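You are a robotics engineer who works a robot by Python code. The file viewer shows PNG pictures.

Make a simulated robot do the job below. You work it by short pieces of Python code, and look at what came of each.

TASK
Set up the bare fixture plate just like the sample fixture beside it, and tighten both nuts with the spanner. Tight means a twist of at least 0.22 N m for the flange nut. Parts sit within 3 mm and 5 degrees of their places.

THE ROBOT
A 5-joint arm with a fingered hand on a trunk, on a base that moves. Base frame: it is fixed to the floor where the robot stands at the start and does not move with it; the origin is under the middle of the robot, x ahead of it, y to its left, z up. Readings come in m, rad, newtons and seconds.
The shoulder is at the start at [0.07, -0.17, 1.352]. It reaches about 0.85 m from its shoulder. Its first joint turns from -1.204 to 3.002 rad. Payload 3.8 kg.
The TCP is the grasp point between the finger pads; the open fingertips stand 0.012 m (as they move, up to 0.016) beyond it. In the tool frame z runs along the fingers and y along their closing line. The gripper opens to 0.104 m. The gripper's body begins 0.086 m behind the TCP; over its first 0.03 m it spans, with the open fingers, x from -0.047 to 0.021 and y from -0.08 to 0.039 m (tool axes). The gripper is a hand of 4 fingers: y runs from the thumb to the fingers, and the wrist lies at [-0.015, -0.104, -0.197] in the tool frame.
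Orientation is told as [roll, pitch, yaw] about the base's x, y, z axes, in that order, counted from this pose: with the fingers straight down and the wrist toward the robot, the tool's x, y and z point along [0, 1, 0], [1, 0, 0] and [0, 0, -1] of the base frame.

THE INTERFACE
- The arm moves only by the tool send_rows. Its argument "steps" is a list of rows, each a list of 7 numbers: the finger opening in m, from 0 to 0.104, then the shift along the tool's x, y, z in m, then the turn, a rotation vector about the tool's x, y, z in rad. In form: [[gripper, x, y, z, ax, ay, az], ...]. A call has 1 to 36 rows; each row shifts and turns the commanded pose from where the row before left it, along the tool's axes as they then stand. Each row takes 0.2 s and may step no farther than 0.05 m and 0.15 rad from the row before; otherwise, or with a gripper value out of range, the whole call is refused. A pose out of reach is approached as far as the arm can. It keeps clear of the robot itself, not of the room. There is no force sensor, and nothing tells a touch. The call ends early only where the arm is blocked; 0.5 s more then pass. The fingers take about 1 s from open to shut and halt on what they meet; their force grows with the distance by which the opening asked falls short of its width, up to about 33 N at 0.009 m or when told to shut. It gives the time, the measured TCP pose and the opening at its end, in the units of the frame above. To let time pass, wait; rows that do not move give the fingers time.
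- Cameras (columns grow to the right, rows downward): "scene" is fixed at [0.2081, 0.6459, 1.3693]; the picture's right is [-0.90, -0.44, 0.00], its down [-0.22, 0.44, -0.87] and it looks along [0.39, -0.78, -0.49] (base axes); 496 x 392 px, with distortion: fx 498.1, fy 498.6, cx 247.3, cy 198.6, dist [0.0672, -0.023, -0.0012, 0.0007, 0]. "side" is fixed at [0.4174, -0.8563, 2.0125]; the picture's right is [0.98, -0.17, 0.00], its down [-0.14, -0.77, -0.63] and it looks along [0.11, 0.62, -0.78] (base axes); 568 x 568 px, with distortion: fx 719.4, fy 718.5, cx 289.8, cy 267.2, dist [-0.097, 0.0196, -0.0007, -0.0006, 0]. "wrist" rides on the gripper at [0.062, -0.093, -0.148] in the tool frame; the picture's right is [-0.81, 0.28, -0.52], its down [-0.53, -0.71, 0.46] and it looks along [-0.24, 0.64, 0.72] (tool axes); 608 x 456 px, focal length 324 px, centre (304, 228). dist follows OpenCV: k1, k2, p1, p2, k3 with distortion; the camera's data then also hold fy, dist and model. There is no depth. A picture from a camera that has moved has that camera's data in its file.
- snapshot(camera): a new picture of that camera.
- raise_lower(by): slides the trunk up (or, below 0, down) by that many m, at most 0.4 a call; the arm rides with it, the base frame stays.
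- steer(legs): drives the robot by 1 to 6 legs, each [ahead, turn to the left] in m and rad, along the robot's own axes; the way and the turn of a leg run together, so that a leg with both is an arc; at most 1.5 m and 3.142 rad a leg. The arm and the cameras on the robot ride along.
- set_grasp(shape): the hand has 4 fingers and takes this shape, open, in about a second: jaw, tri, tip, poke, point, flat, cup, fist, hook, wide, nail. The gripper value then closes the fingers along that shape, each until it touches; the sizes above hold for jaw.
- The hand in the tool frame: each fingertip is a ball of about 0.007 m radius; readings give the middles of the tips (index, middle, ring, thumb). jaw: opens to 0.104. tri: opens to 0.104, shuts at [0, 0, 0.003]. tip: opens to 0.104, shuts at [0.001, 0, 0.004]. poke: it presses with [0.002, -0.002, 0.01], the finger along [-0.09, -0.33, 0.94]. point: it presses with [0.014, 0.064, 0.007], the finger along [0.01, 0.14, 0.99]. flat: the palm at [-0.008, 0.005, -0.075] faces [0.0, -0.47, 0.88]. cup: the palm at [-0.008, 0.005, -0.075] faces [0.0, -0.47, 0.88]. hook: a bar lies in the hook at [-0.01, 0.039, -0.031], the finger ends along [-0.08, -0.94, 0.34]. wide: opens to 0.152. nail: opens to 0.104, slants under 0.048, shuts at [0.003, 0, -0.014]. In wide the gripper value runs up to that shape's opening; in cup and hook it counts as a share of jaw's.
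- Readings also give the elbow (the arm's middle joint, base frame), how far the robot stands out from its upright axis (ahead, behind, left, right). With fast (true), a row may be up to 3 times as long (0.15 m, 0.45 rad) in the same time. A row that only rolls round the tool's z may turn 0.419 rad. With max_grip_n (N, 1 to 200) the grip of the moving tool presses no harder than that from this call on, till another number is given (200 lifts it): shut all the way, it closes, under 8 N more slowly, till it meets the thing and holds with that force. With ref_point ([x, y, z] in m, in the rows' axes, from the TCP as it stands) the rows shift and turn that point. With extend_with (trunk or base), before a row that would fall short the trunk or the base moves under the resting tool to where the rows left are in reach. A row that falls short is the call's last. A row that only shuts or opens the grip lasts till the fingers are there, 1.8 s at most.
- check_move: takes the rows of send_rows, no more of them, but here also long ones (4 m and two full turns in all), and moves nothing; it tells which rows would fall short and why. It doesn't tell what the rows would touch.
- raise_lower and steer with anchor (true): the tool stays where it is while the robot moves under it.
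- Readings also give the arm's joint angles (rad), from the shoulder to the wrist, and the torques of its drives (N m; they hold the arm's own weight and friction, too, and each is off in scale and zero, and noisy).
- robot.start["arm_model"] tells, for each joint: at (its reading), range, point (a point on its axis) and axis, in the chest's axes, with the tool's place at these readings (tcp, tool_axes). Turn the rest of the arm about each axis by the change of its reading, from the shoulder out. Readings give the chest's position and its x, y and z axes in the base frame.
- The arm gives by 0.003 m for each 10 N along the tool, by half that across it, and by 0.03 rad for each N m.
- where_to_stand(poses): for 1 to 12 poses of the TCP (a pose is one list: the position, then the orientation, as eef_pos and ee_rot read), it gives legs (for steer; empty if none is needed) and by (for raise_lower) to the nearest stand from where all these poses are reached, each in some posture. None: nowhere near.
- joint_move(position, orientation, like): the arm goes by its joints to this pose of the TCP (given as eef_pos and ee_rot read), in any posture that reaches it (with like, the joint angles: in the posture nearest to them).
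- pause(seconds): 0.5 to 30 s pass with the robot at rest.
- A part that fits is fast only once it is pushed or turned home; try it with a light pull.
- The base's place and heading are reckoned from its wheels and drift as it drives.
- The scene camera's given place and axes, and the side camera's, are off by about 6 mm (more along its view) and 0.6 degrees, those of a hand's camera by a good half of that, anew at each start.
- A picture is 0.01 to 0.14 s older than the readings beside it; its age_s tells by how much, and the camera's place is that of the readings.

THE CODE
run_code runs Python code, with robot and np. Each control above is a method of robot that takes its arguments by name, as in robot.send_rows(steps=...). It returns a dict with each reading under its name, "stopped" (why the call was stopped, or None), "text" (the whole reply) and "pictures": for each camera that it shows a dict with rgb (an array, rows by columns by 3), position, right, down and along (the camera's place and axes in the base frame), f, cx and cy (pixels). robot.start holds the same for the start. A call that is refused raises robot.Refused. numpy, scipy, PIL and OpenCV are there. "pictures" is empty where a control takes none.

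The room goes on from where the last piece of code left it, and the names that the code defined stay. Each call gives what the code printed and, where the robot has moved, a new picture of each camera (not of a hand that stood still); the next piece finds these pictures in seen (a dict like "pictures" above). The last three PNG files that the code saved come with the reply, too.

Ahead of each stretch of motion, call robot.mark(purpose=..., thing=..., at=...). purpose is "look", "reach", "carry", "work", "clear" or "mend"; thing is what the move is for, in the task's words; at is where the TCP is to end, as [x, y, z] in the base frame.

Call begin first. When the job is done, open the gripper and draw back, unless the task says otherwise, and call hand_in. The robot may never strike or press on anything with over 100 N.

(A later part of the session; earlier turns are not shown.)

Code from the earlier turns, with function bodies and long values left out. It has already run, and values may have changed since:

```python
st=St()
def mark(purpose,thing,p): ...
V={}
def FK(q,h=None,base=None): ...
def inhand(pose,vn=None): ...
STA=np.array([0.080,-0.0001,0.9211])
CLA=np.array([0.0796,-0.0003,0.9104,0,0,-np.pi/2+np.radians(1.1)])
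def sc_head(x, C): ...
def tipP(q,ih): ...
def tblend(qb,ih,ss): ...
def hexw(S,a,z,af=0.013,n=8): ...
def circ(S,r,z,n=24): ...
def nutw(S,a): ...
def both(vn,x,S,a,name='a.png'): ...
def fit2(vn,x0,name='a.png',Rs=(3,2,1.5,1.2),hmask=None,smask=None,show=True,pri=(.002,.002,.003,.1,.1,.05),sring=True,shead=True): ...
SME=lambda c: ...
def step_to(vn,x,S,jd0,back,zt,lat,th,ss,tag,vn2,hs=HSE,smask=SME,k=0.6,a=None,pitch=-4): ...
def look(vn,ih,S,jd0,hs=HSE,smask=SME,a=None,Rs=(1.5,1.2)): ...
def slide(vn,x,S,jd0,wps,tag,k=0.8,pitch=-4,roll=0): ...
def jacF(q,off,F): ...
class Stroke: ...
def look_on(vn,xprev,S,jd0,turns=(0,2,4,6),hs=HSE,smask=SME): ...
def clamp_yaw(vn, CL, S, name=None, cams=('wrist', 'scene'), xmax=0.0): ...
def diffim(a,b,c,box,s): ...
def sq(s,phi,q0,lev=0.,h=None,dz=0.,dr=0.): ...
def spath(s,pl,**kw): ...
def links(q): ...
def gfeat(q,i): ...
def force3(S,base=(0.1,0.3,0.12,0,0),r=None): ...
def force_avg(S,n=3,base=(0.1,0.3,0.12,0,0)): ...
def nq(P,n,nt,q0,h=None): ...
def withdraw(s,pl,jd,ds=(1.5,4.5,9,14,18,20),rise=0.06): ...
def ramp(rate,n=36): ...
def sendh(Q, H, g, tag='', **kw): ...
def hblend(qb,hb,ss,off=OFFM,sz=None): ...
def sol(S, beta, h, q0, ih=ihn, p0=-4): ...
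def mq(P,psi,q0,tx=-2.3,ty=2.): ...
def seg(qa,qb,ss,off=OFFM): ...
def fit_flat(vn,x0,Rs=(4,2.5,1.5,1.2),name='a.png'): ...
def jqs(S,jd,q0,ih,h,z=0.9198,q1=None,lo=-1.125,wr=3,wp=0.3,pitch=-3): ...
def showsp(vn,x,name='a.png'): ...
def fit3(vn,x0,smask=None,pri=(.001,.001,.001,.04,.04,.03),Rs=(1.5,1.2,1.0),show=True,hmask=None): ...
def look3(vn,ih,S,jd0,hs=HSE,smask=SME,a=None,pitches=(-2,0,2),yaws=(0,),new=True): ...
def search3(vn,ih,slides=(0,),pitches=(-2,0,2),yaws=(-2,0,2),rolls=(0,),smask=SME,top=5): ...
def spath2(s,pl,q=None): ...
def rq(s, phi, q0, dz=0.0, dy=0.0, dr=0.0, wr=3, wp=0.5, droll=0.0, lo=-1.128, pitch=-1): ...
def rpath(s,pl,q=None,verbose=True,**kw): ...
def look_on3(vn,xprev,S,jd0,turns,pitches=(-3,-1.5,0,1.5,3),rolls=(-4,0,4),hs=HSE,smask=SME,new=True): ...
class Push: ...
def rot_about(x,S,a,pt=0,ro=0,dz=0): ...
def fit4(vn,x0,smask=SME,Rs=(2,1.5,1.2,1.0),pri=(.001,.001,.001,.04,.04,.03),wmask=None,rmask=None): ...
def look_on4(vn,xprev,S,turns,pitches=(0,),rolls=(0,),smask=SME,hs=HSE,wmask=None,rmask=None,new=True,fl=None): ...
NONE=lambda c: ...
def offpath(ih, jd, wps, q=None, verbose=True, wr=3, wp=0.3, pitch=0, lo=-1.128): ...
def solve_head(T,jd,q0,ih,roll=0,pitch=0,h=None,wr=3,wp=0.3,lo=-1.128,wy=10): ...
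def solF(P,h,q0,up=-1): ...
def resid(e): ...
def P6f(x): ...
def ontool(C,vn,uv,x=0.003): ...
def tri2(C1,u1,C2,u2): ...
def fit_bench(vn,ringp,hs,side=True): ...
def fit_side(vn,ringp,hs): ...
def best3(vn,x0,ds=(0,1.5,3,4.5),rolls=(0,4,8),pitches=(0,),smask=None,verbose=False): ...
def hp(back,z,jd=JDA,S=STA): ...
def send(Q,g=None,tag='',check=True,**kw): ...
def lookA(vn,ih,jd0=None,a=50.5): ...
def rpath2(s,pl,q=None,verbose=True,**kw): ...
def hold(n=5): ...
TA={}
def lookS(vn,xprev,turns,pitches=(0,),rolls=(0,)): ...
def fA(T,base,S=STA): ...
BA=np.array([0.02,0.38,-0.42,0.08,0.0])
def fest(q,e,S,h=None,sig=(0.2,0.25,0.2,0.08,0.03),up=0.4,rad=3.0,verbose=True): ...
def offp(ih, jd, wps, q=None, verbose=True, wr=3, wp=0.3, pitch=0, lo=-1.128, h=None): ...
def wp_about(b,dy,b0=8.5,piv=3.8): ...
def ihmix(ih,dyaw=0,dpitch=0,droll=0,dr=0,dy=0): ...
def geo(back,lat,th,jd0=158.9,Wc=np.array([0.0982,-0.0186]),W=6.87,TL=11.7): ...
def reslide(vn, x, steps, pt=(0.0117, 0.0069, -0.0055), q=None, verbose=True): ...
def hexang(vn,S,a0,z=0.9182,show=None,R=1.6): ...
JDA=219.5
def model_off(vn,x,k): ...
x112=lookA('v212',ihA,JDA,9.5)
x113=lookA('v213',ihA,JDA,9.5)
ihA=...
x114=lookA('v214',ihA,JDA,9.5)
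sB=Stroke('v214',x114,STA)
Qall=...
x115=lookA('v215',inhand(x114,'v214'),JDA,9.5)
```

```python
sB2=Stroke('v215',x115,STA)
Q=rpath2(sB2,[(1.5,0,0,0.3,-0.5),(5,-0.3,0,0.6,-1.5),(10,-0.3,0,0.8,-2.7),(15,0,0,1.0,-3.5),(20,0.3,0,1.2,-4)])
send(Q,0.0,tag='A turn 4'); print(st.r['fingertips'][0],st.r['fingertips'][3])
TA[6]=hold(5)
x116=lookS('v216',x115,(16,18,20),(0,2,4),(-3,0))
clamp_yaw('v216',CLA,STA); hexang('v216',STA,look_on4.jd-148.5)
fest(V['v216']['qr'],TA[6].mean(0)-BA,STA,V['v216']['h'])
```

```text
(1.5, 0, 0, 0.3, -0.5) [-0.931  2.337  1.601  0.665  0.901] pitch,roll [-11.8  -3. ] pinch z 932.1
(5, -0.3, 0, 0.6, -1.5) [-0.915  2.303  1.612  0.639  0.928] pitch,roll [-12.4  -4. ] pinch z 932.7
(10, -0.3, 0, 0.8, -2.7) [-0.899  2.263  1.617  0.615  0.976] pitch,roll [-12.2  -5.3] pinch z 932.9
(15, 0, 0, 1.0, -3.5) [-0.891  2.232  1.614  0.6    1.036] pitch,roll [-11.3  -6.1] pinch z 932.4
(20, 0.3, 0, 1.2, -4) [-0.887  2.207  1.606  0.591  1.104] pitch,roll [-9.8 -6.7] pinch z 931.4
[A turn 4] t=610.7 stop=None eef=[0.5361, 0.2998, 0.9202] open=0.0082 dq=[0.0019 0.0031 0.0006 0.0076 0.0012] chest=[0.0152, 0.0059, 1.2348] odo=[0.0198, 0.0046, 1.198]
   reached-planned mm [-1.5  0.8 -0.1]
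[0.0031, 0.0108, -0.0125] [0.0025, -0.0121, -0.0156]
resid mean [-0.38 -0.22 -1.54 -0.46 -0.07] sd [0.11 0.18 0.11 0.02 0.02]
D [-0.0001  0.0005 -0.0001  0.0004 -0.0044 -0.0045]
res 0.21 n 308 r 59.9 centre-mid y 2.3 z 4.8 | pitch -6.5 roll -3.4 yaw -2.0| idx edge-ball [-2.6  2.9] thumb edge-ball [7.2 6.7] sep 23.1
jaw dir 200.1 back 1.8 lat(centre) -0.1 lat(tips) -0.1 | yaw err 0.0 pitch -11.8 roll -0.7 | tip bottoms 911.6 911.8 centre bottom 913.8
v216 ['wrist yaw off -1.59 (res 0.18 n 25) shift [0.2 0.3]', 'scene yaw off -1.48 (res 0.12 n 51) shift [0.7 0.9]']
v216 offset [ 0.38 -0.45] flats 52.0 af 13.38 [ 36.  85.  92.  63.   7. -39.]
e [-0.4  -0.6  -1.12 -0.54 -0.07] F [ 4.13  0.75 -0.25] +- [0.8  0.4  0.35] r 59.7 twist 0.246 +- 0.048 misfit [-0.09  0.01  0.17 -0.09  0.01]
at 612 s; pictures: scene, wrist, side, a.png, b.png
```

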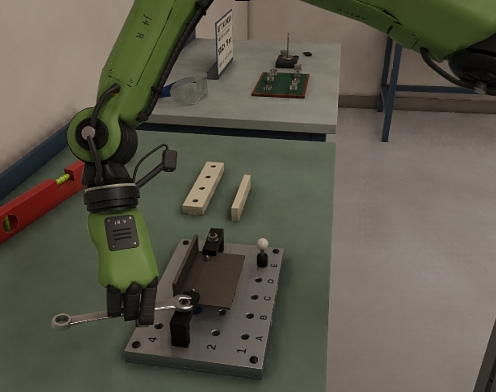

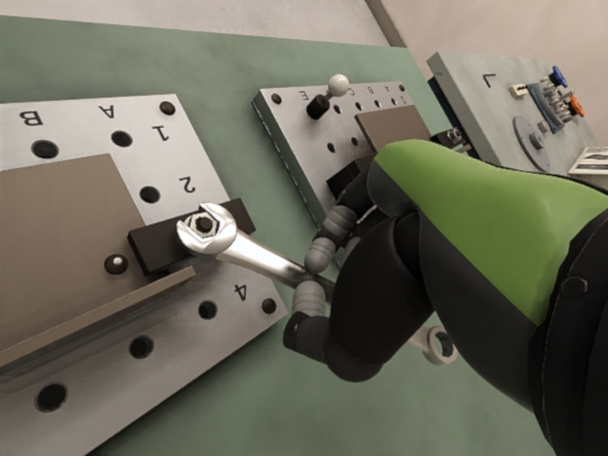

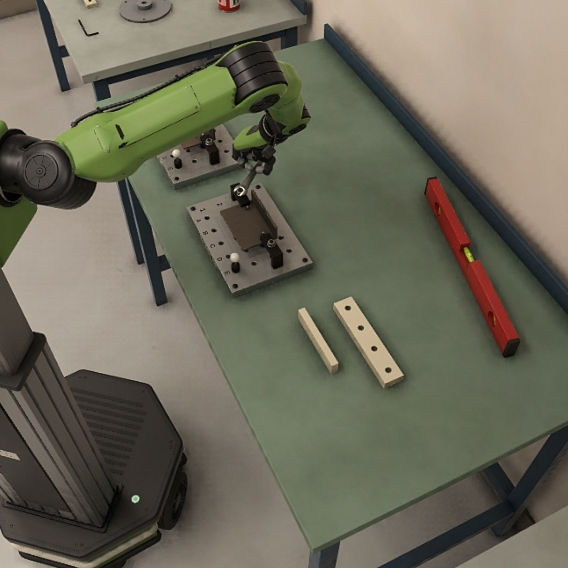

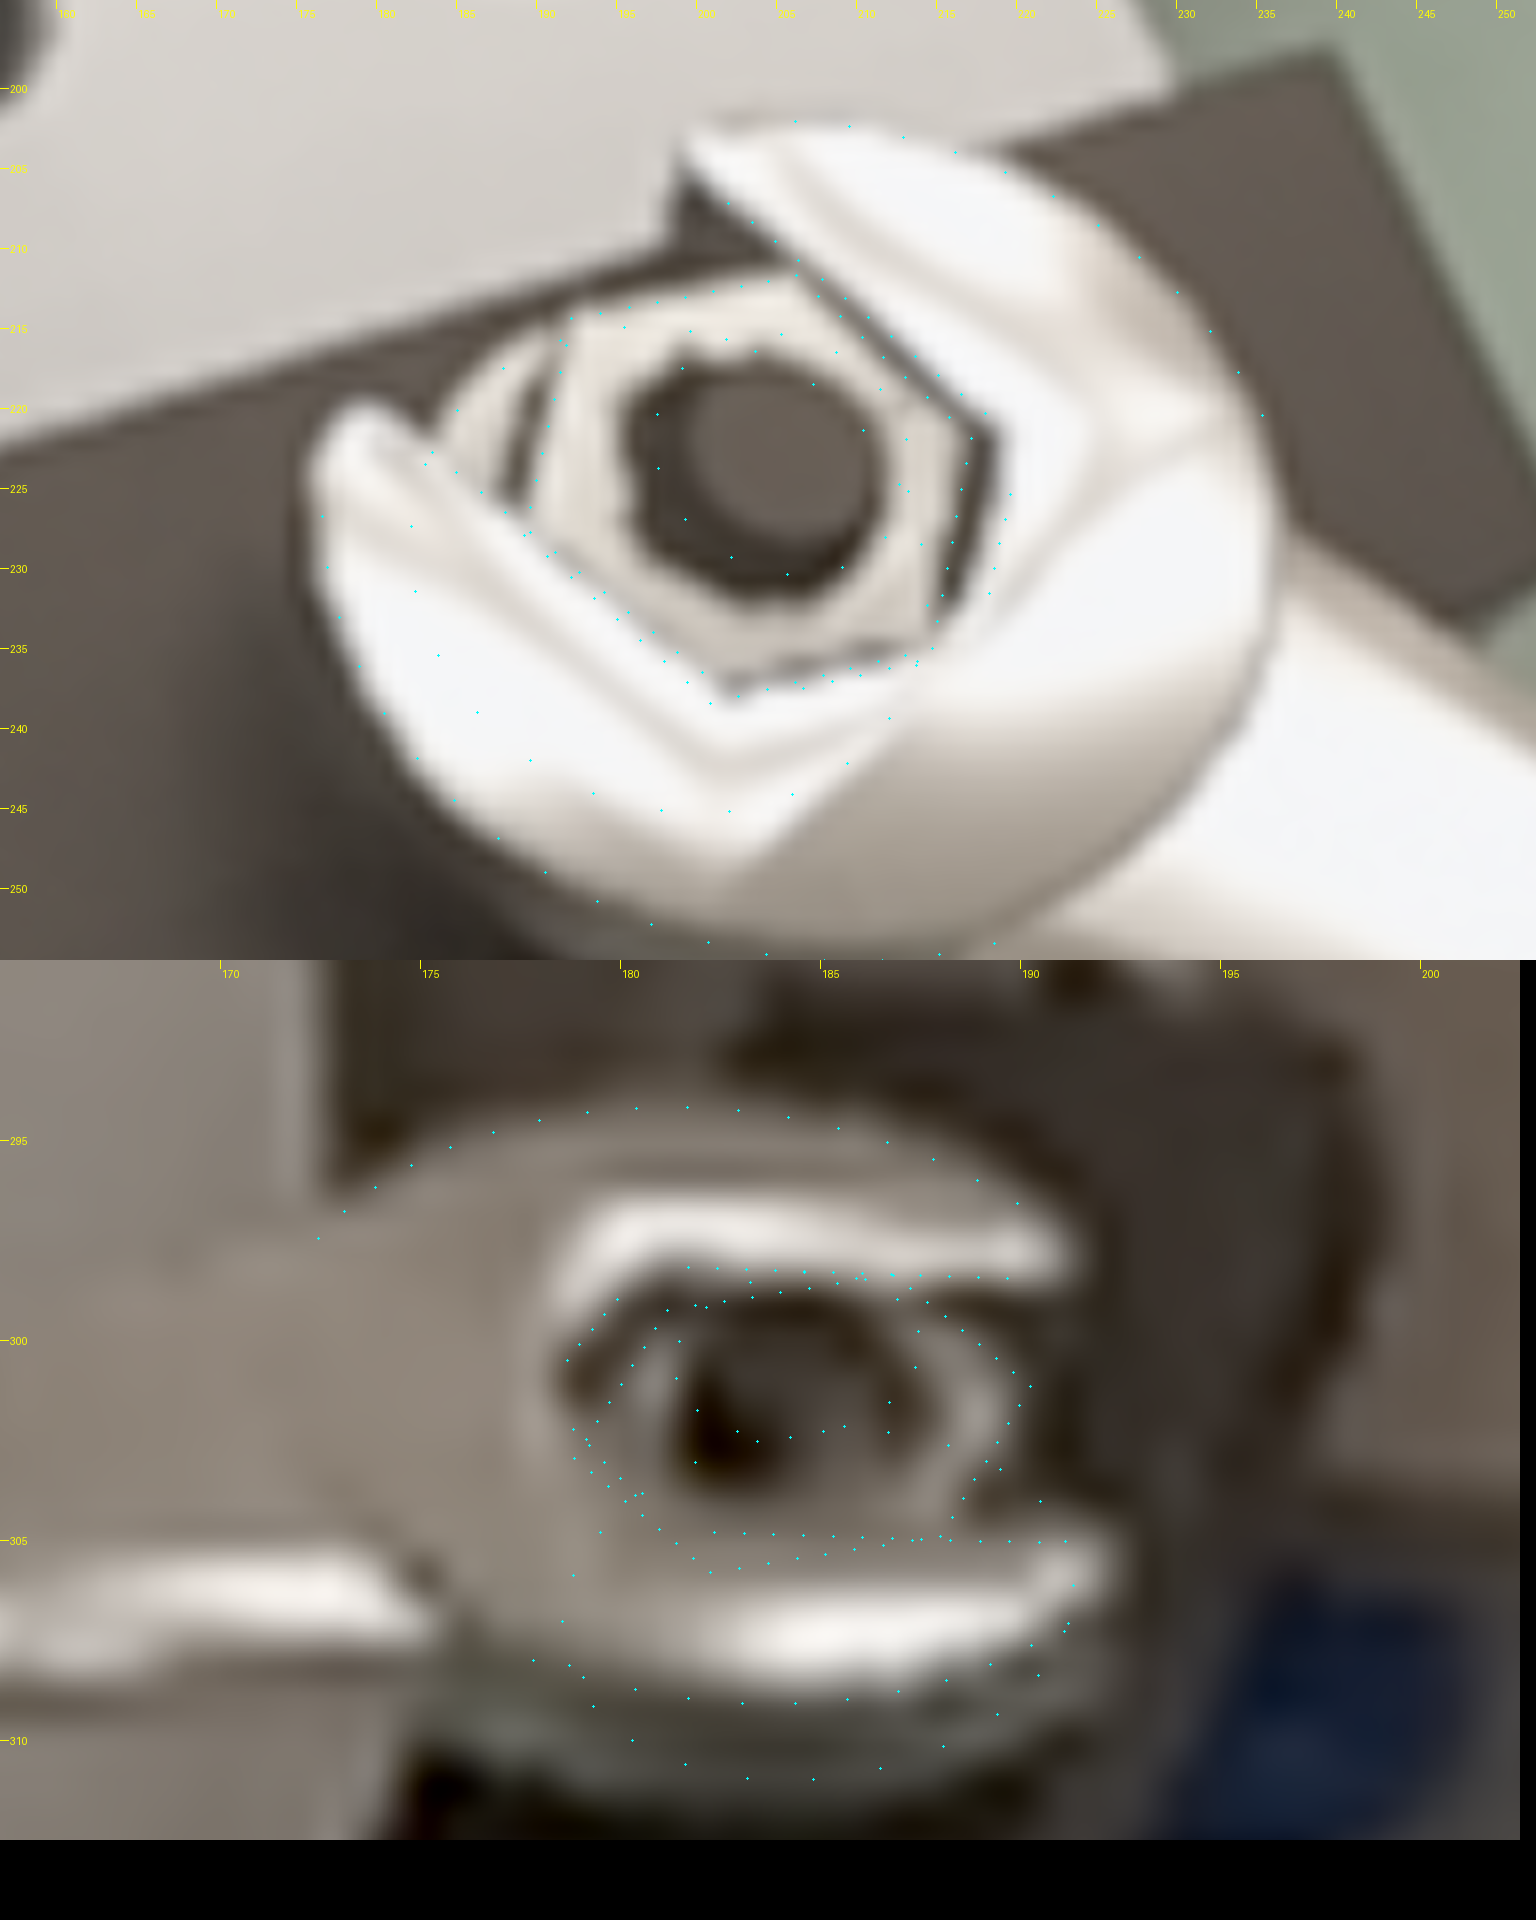

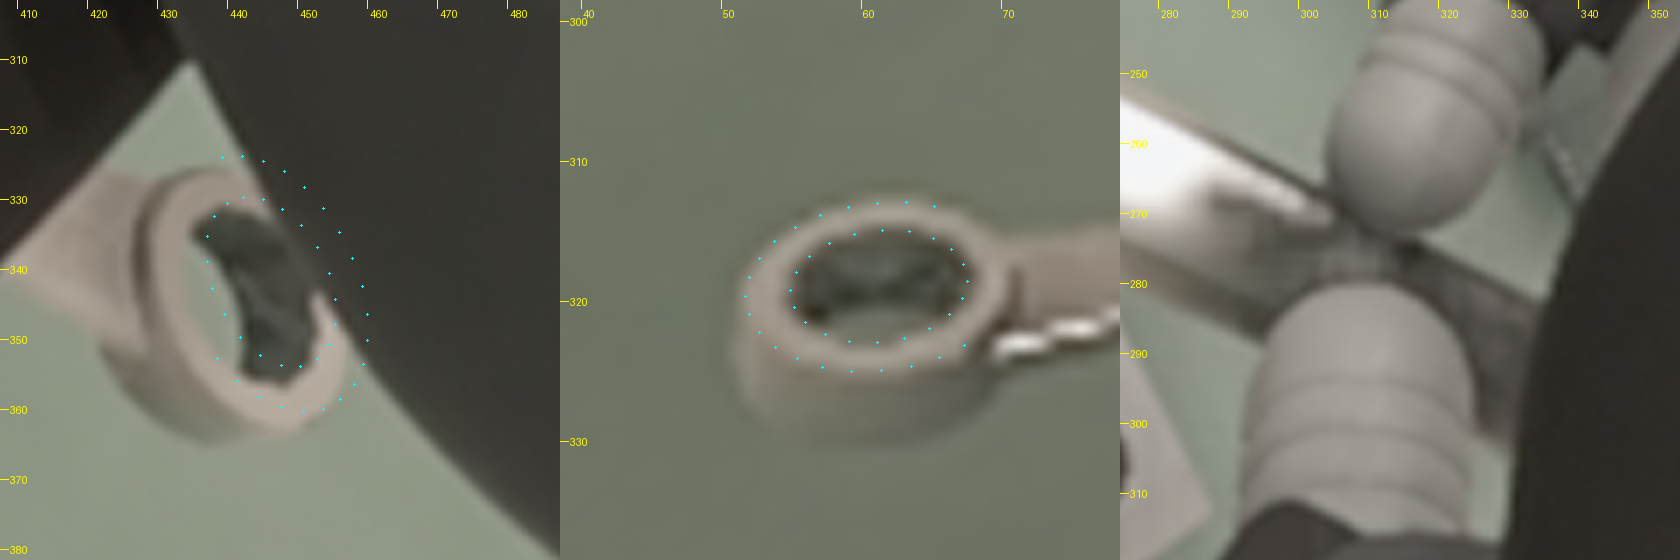

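```python
sB3=Stroke('v216',x116,STA)
Q=rpath2(sB3,[(1.5,0,0,0,0),(5.5,0.1,0,0.1,-0.1),(10,0.2,0,0.3,-0.2),(14.5,0.3,0,0.5,-0.4),(18,0.3,0,0.6,-0.5)])
send(Q,0.0,tag='A turn 5'); print(st.r['fingertips'][0],st.r['fingertips'][3])
TA[7]=hold(5)
x117=lookS('v217',x116,(15,17,19),(3,6,9),(-4,-2,0))
clamp_yaw('v217',CLA,STA); hexang('v217',STA,look_on4.jd-148.5)
fest(V['v217']['qr'],TA[7].mean(0)-BA,STA,V['v217']['h'])
```

```text
(1.5, 0, 0, 0, 0) [-0.889  2.207  1.599  0.595  1.133] pitch,roll [-11.   -0.6] pinch z 930.1
(5.5, 0.1, 0, 0.1, -0.1) [-0.89   2.19   1.59   0.591  1.192] pitch,roll [-9.5 -0.8] pinch z 928.8
(10, 0.2, 0, 0.3, -0.2) [-0.89   2.17   1.581  0.587  1.258] pitch,roll [-7.7 -0.9] pinch z 927.1
(14.5, 0.3, 0, 0.5, -0.4) [-0.888  2.145  1.574  0.582  1.32 ] pitch,roll [-5.8 -1.2] pinch z 925.4
(18, 0.3, 0, 0.6, -0.5) [-0.887  2.126  1.568  0.578  1.369] pitch,roll [-4.3 -1.3] pinch z 923.8
[A turn 5] t=613.6 stop=None eef=[0.5479, 0.2861, 0.9134] open=0.0082 dq=[-0.0001  0.0055  0.0026  0.0048  0.0029] chest=[0.015, 0.0064, 1.2348] odo=[0.0198, 0.0046, 1.198]
   reached-planned mm [-2.2  1.1  0.7]
[0.0031, 0.0108, -0.0125] [0.0016, -0.0125, -0.0147]
resid mean [-0.72 -0.61 -1.59 -0.5  -0.1 ] sd [0.23 0.13 0.14 0.06 0.02]
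D [-0.0003  0.0011 -0.0011  0.0013 -0.001  -0.0021]
res 0.19 n 297 r 60.9 centre-mid y 1.3 z 3.6 | pitch -8.1 roll -4.5 yaw -2.8| idx edge-ball [-3.8  2. ] thumb edge-ball [6.4 5.2] sep 23.5
jaw dir 183.2 back 1.5 lat(centre) 0.1 lat(tips) 0.1 | yaw err 0.0 pitch -5.2 roll -2.7 | tip bottoms 912.3 912.9 centre bottom 913.5
v217 ['wrist yaw off -1.51 (res 0.08 n 25) shift [0.5 0. ]', 'scene yaw off -1.45 (res 0.14 n 51) shift [0.7 0.9]']
v217 offset [ 0.02 -0.05] flats 35.8 af 12.32 [ 98.  81. 113.  78.  33.  74.]
e [-0.74 -0.99 -1.17 -0.58 -0.1 ] F [ 4.95  1.51 -0.33] +- [0.78 0.29 0.36] r 61.3 twist 0.303 +- 0.048 misfit [-0.07 -0.15  0.24 -0.12  0.02]
at 615 s; pictures: scene, wrist, side, a.png, b.png
```

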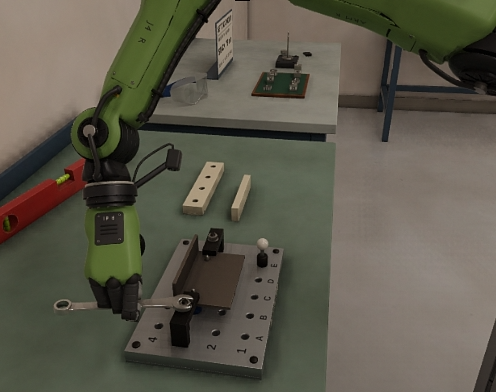

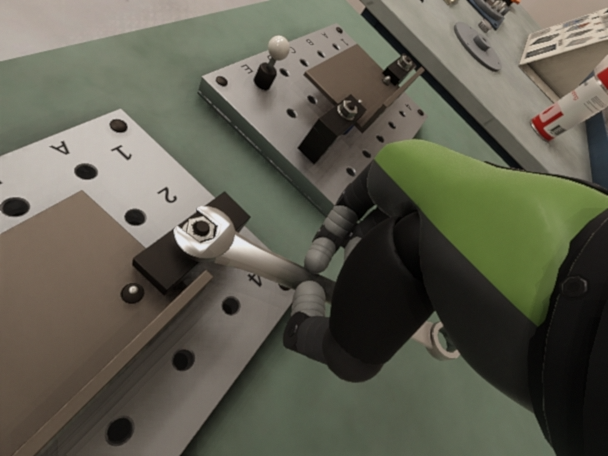

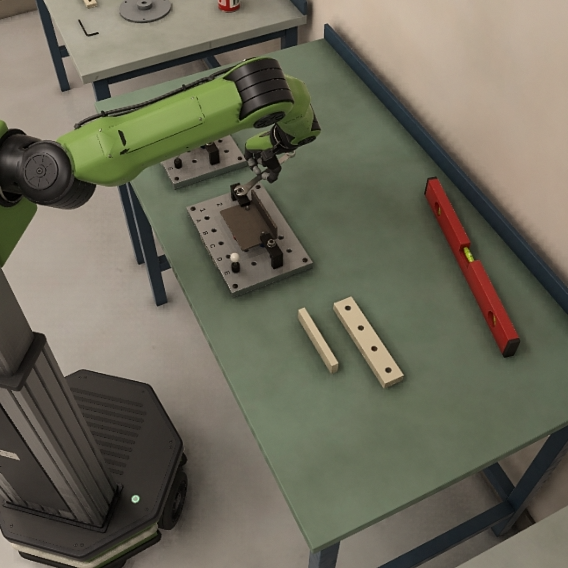

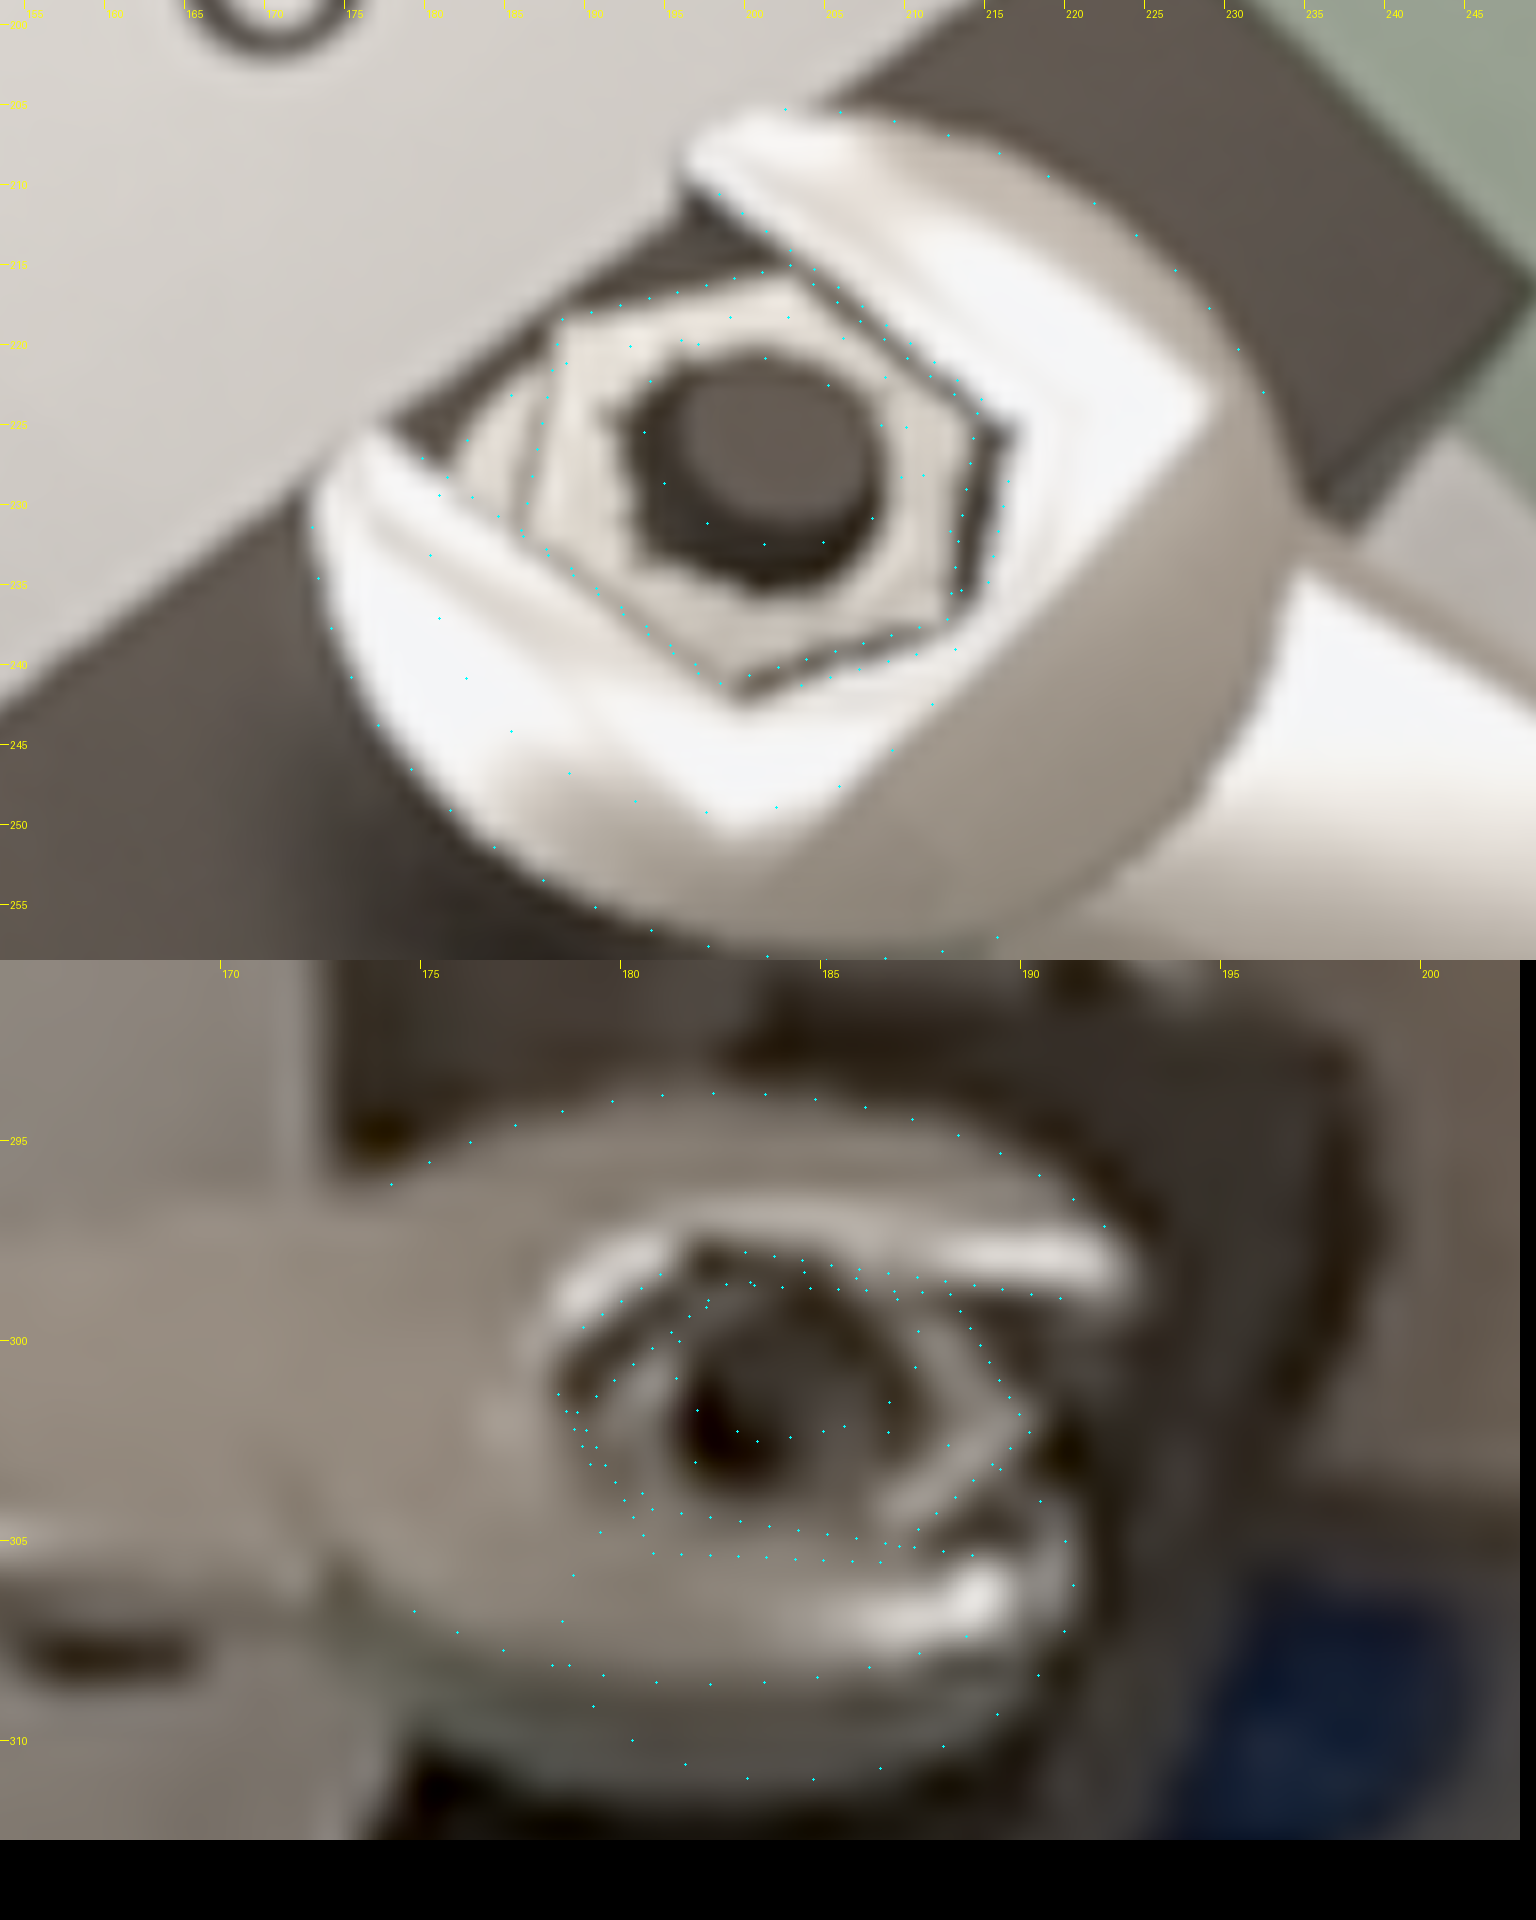

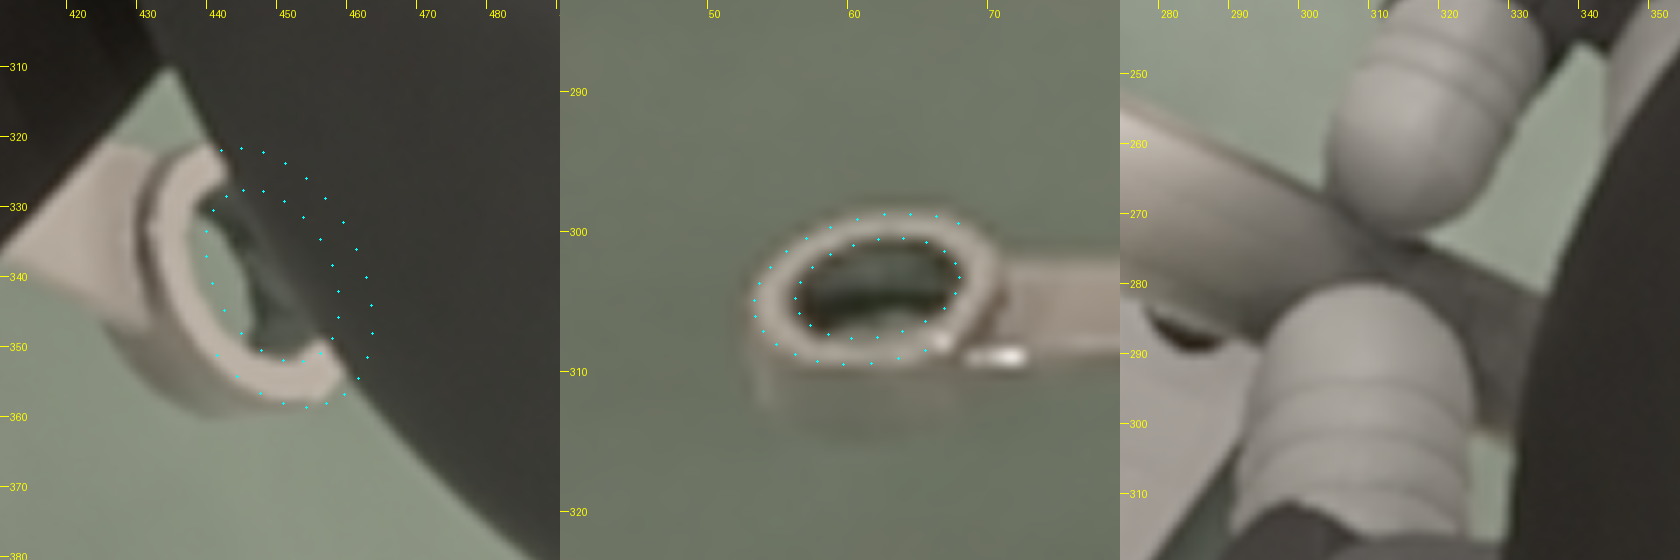

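```python
sB4=Stroke('v217',x117,STA)
Q=rpath2(sB4,[(1.5,0,0,-0.3,-0.1),(5,0.1,0,-0.7,-0.4),(8,0.1,0,-1,-0.6),(9.5,0.1,0,-1,-0.7)])
send(Q,0.0,tag='A turn 6'); print(st.r['fingertips'][0],st.r['fingertips'][3])
TA[8]=hold(4)
x118=lookS('v218',x117,(7,9),(2,4,6),(-2,0))
clamp_yaw('v218',CLA,STA); hexang('v218',STA,look_on4.jd-148.5)
fest(V['v218']['qr'],TA[8].mean(0)-BA,STA,V['v218']['h'])
```

```text
(1.5, 0, 0, -0.3, -0.1) [-0.886  2.116  1.566  0.577  1.39 ] pitch,roll [-4.7 -2.8] pinch z 923.0
(5, 0.1, 0, -0.7, -0.4) [-0.882  2.091  1.564  0.574  1.436] pitch,roll [-3.  -3.1] pinch z 921.5
(8, 0.1, 0, -1, -0.6) [-0.879  2.069  1.562  0.57   1.475] pitch,roll [-1.5 -3.4] pinch z 920.0
(9.5, 0.1, 0, -1, -0.7) [-0.877  2.058  1.561  0.568  1.494] pitch,roll [-0.8 -3.5] pinch z 919.3
[A turn 6] t=616.1 stop=None eef=[0.5524, 0.2771, 0.9095] open=0.0083 dq=[ 0.0011  0.0034  0.0063 -0.0078 -0.002 ] chest=[0.0148, 0.0059, 1.2361] odo=[0.0198, 0.0047, 1.198]
   reached-planned mm [-0.8  1.5  1.4]
[0.0031, 0.0108, -0.0125] [0.0029, -0.012, -0.0161]
resid mean [-1.39 -1.08 -1.3  -0.31 -0.1 ] sd [0.15 0.25 0.06 0.03 0.02]
D [-0.0005  0.0011 -0.0001  0.0007 -0.0004 -0.0023]
res 0.18 n 294 r 59.9 centre-mid y 1.4 z 4.7 | pitch -8.3 roll -2.8 yaw -3.3| idx edge-ball [-3.5  2.5] thumb edge-ball [6.2 6.8] sep 23.1
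jaw dir 173.9 back 1.7 lat(centre) 0.3 lat(tips) 0.3 | yaw err 0.0 pitch -1.7 roll -2.0 | tip bottoms 913.0 913.4 centre bottom 913.5
v218 ['wrist yaw off -1.73 (res 0.06 n 21) shift [ 0.5 -0.1]', 'scene yaw off -1.47 (res 0.12 n 51) shift [0.7 0.9]']
v218 offset [ 0.09 -0.24] flats 27.5 af 12.37 [ 93.  76. 109.  72.  23.  82.]
e [-1.41 -1.46 -0.88 -0.39 -0.1 ] F [ 6.29  1.07 -0.38] +- [0.75 0.27 0.36] r 61.9 twist 0.390 +- 0.047 misfit [-0.06 -0.27  0.29 -0.15  0.02]
at 617 s; pictures: scene, wrist, side, a.png, b.png
```

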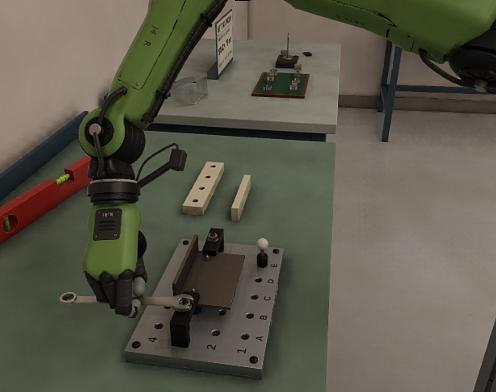

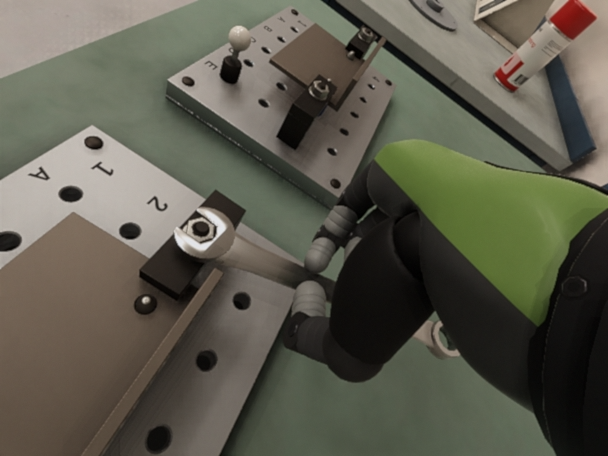

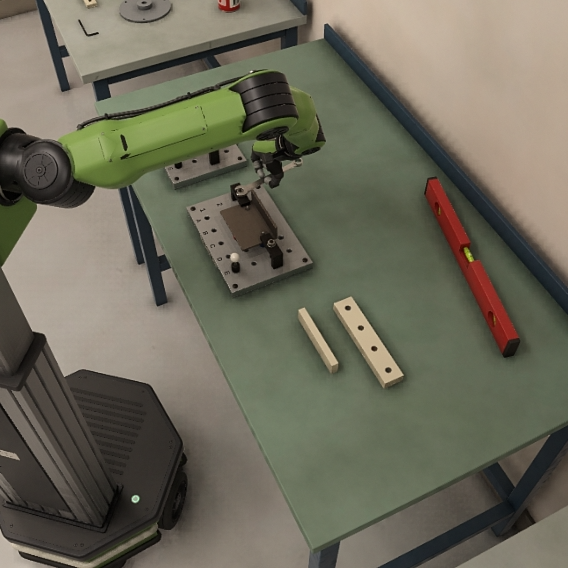

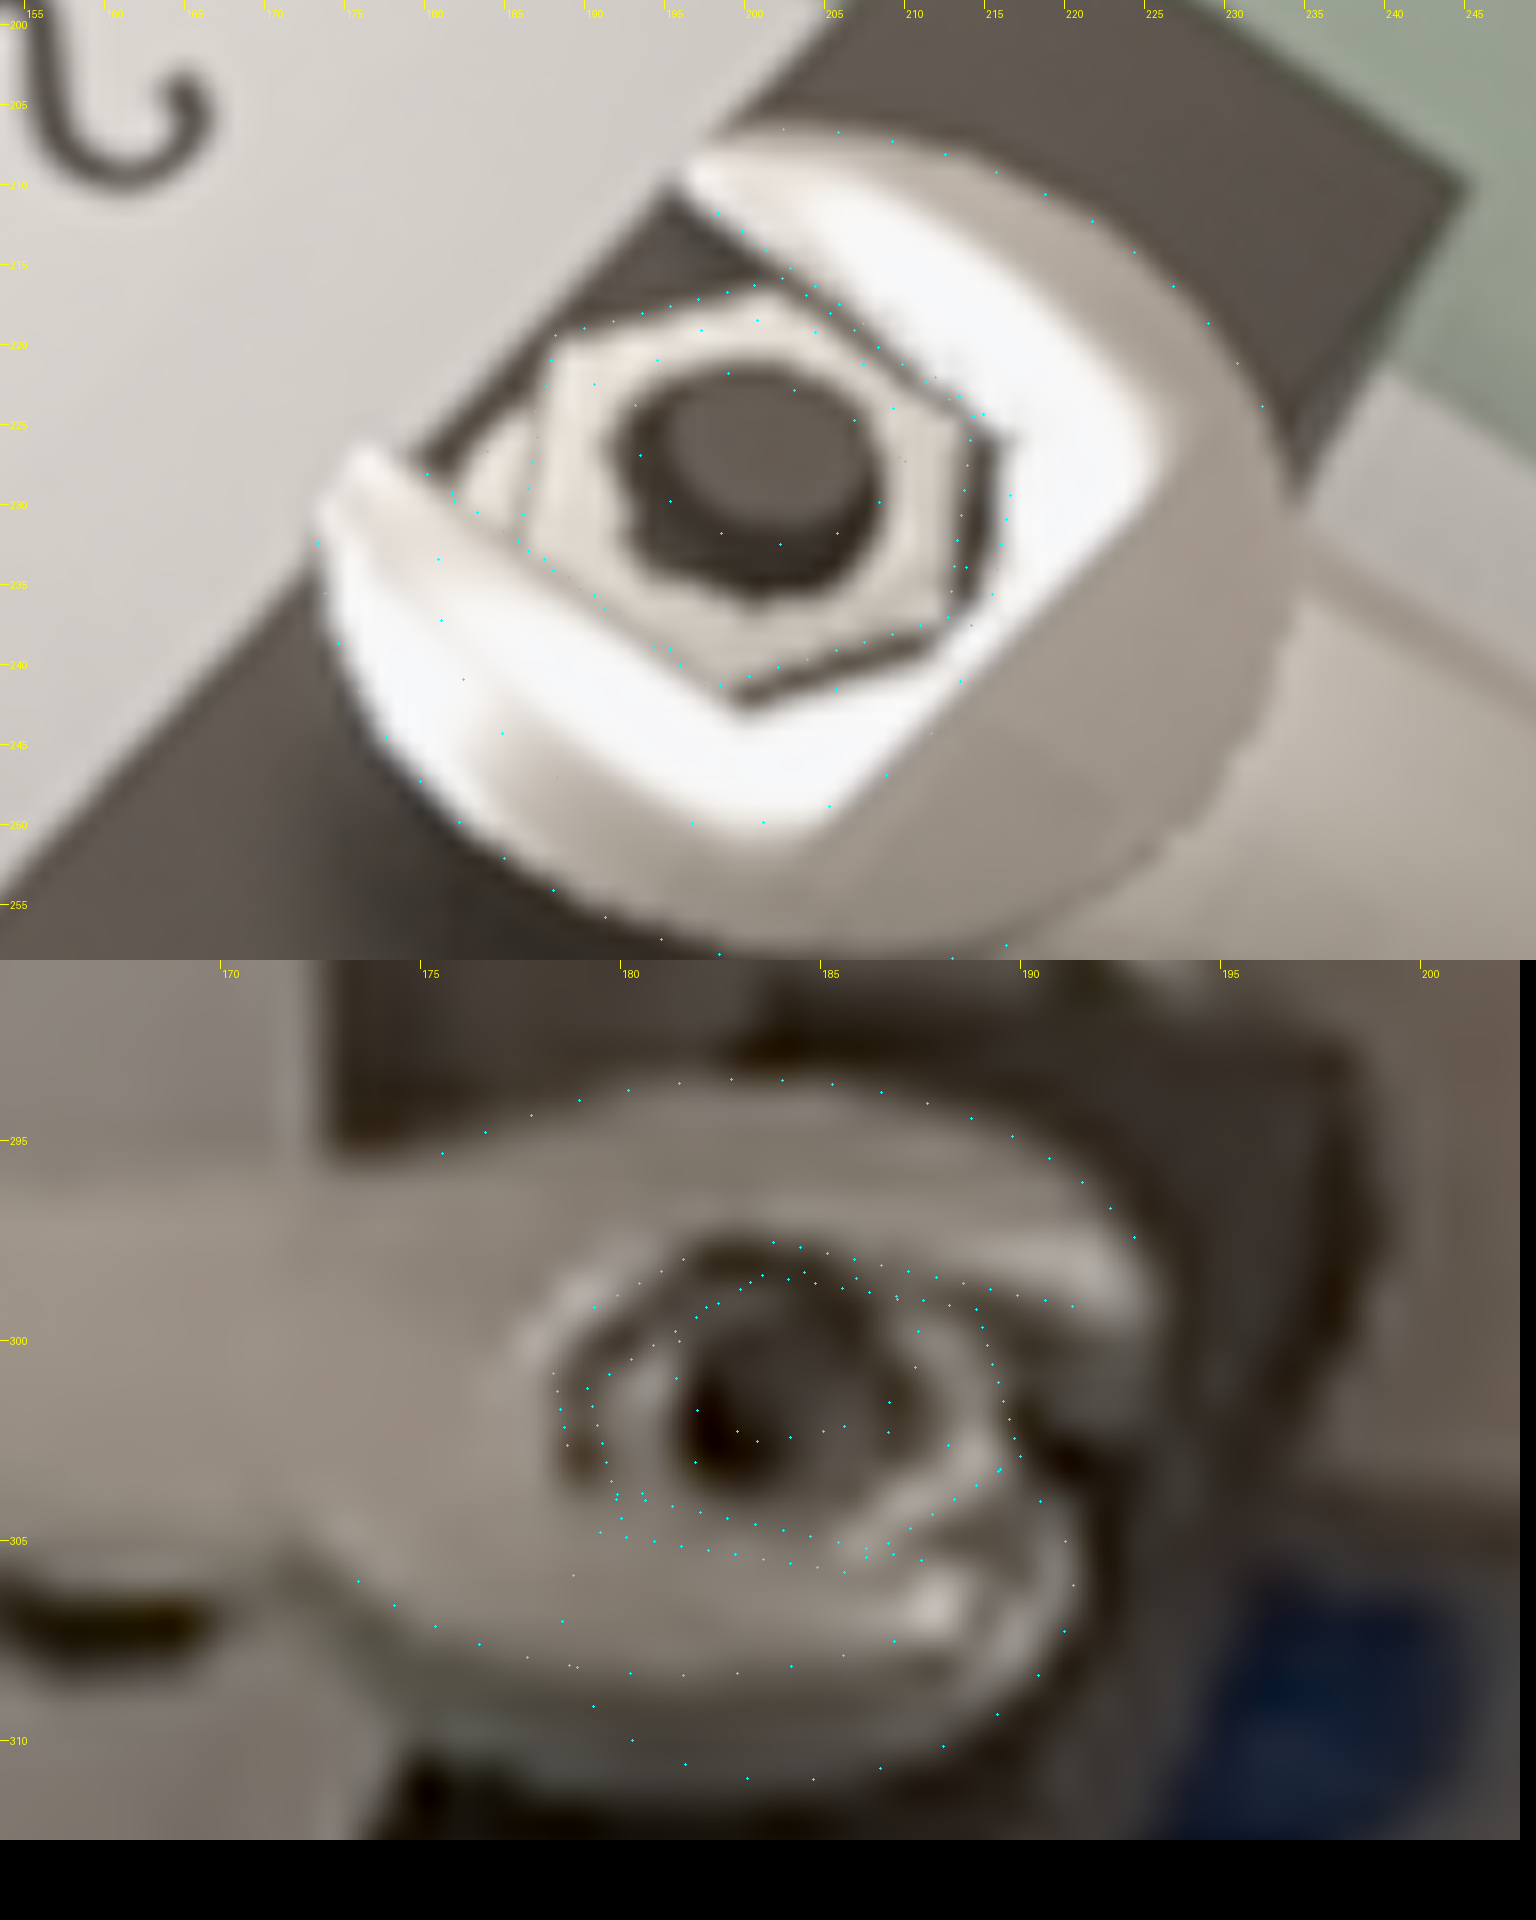

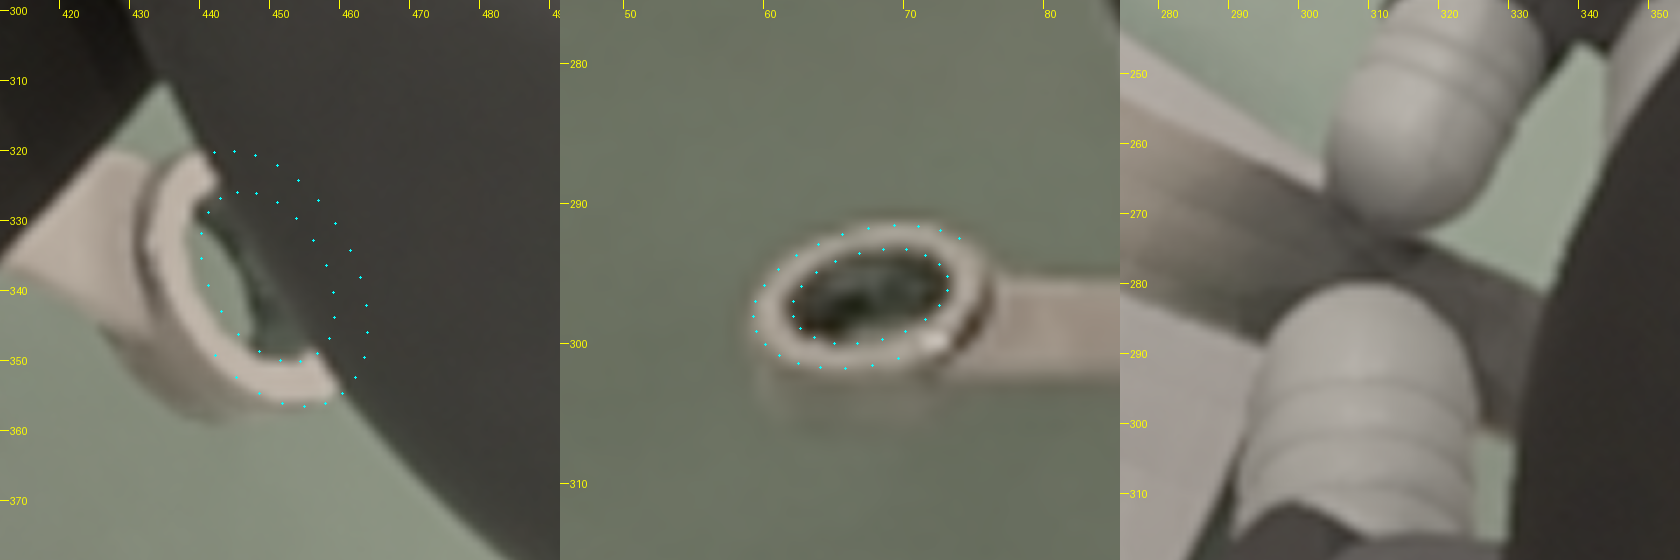

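```python
sB5=Stroke('v218',x118,STA)
mark('clear','spanner off the nut at A3',FK(st.q)[0]+[0.022,0.008,0.01])
Q=rpath2(sB5,[(-3,-0.7,0,0,0.5),(-6.2,-1.3,0,0,1.0)])
send(Q,0.0,tag='A unload 2'); print(st.r['fingertips'][0],st.r['fingertips'][3])
TA[9]=hold(2)
x119=lookS('v219',x118,(-3,-1.5),(-2,0),(-2,0))
hexang('v219',STA,26.5); fest(V['v219']['qr'],TA[9].mean(0)-BA,STA,V['v219']['h']); fest(V['v218']['qr'],TA[8].mean(0)-TA[9].mean(0),STA,V['v218']['h'])
```

```text
(-3, -0.7, 0, 0, 0.5) [-0.886  2.083  1.564  0.568  1.457] pitch,roll [-3.  -1.5] pinch z 920.4
(-6.2, -1.3, 0, 0, 1.0) [-0.892  2.11   1.566  0.57   1.418] pitch,roll [-4.4 -1. ] pinch z 921.2
[A unload 2] t=618.1 stop=None eef=[0.5526, 0.2825, 0.9101] open=0.0076 dq=[0.0005 0.0038 0.0002 0.0016 0.0057] chest=[0.0164, 0.0048, 1.2349] odo=[0.0198, 0.0046, 1.198]
   reached-planned mm [-0.4  0.9 -0.4]
[0.0034, 0.0099, -0.0135] [0.0021, -0.0135, -0.0148]
resid mean [ 0.52 -0.03 -0.72 -0.08 -0.06] sd [0.21 0.25 0.03 0.1  0.01]
D [-0.0003 -0.0002 -0.     -0.0001 -0.0008 -0.0016]
res 0.18 n 309 r 60.7 centre-mid y 1.4 z 4.6 | pitch -7.3 roll -7.2 yaw -0.9| idx edge-ball [-3.7  3.2] thumb edge-ball [6.6 6.1] sep 23.5
jaw dir 177.6 back 1.6 lat(centre) 0.1 lat(tips) 0.1 | yaw err 0.0 pitch -2.5 roll -4.7 | tip bottoms 912.4 913.5 centre bottom 913.4
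v219 offset [ 0.01 -0.03] flats 28.5 af 12.41 [100.  82. 111.  55.  44.  87.]
e [ 0.5  -0.41 -0.3  -0.16 -0.06] F [0.22 0.87 0.17] +- [0.77 0.28 0.36] r 62.1 twist 0.014 +- 0.048 misfit [ 0.27 -0.45  0.13  0.02 -0.03]
e [-1.91 -1.05 -0.59 -0.24 -0.05] F [ 6.18  0.18 -0.53] +- [0.75 0.27 0.36] r 61.9 twist 0.383 +- 0.047 misfit [-0.34  0.19  0.17 -0.17  0.06]
at 619 s; pictures: scene, wrist, side, a.png, b.png
```

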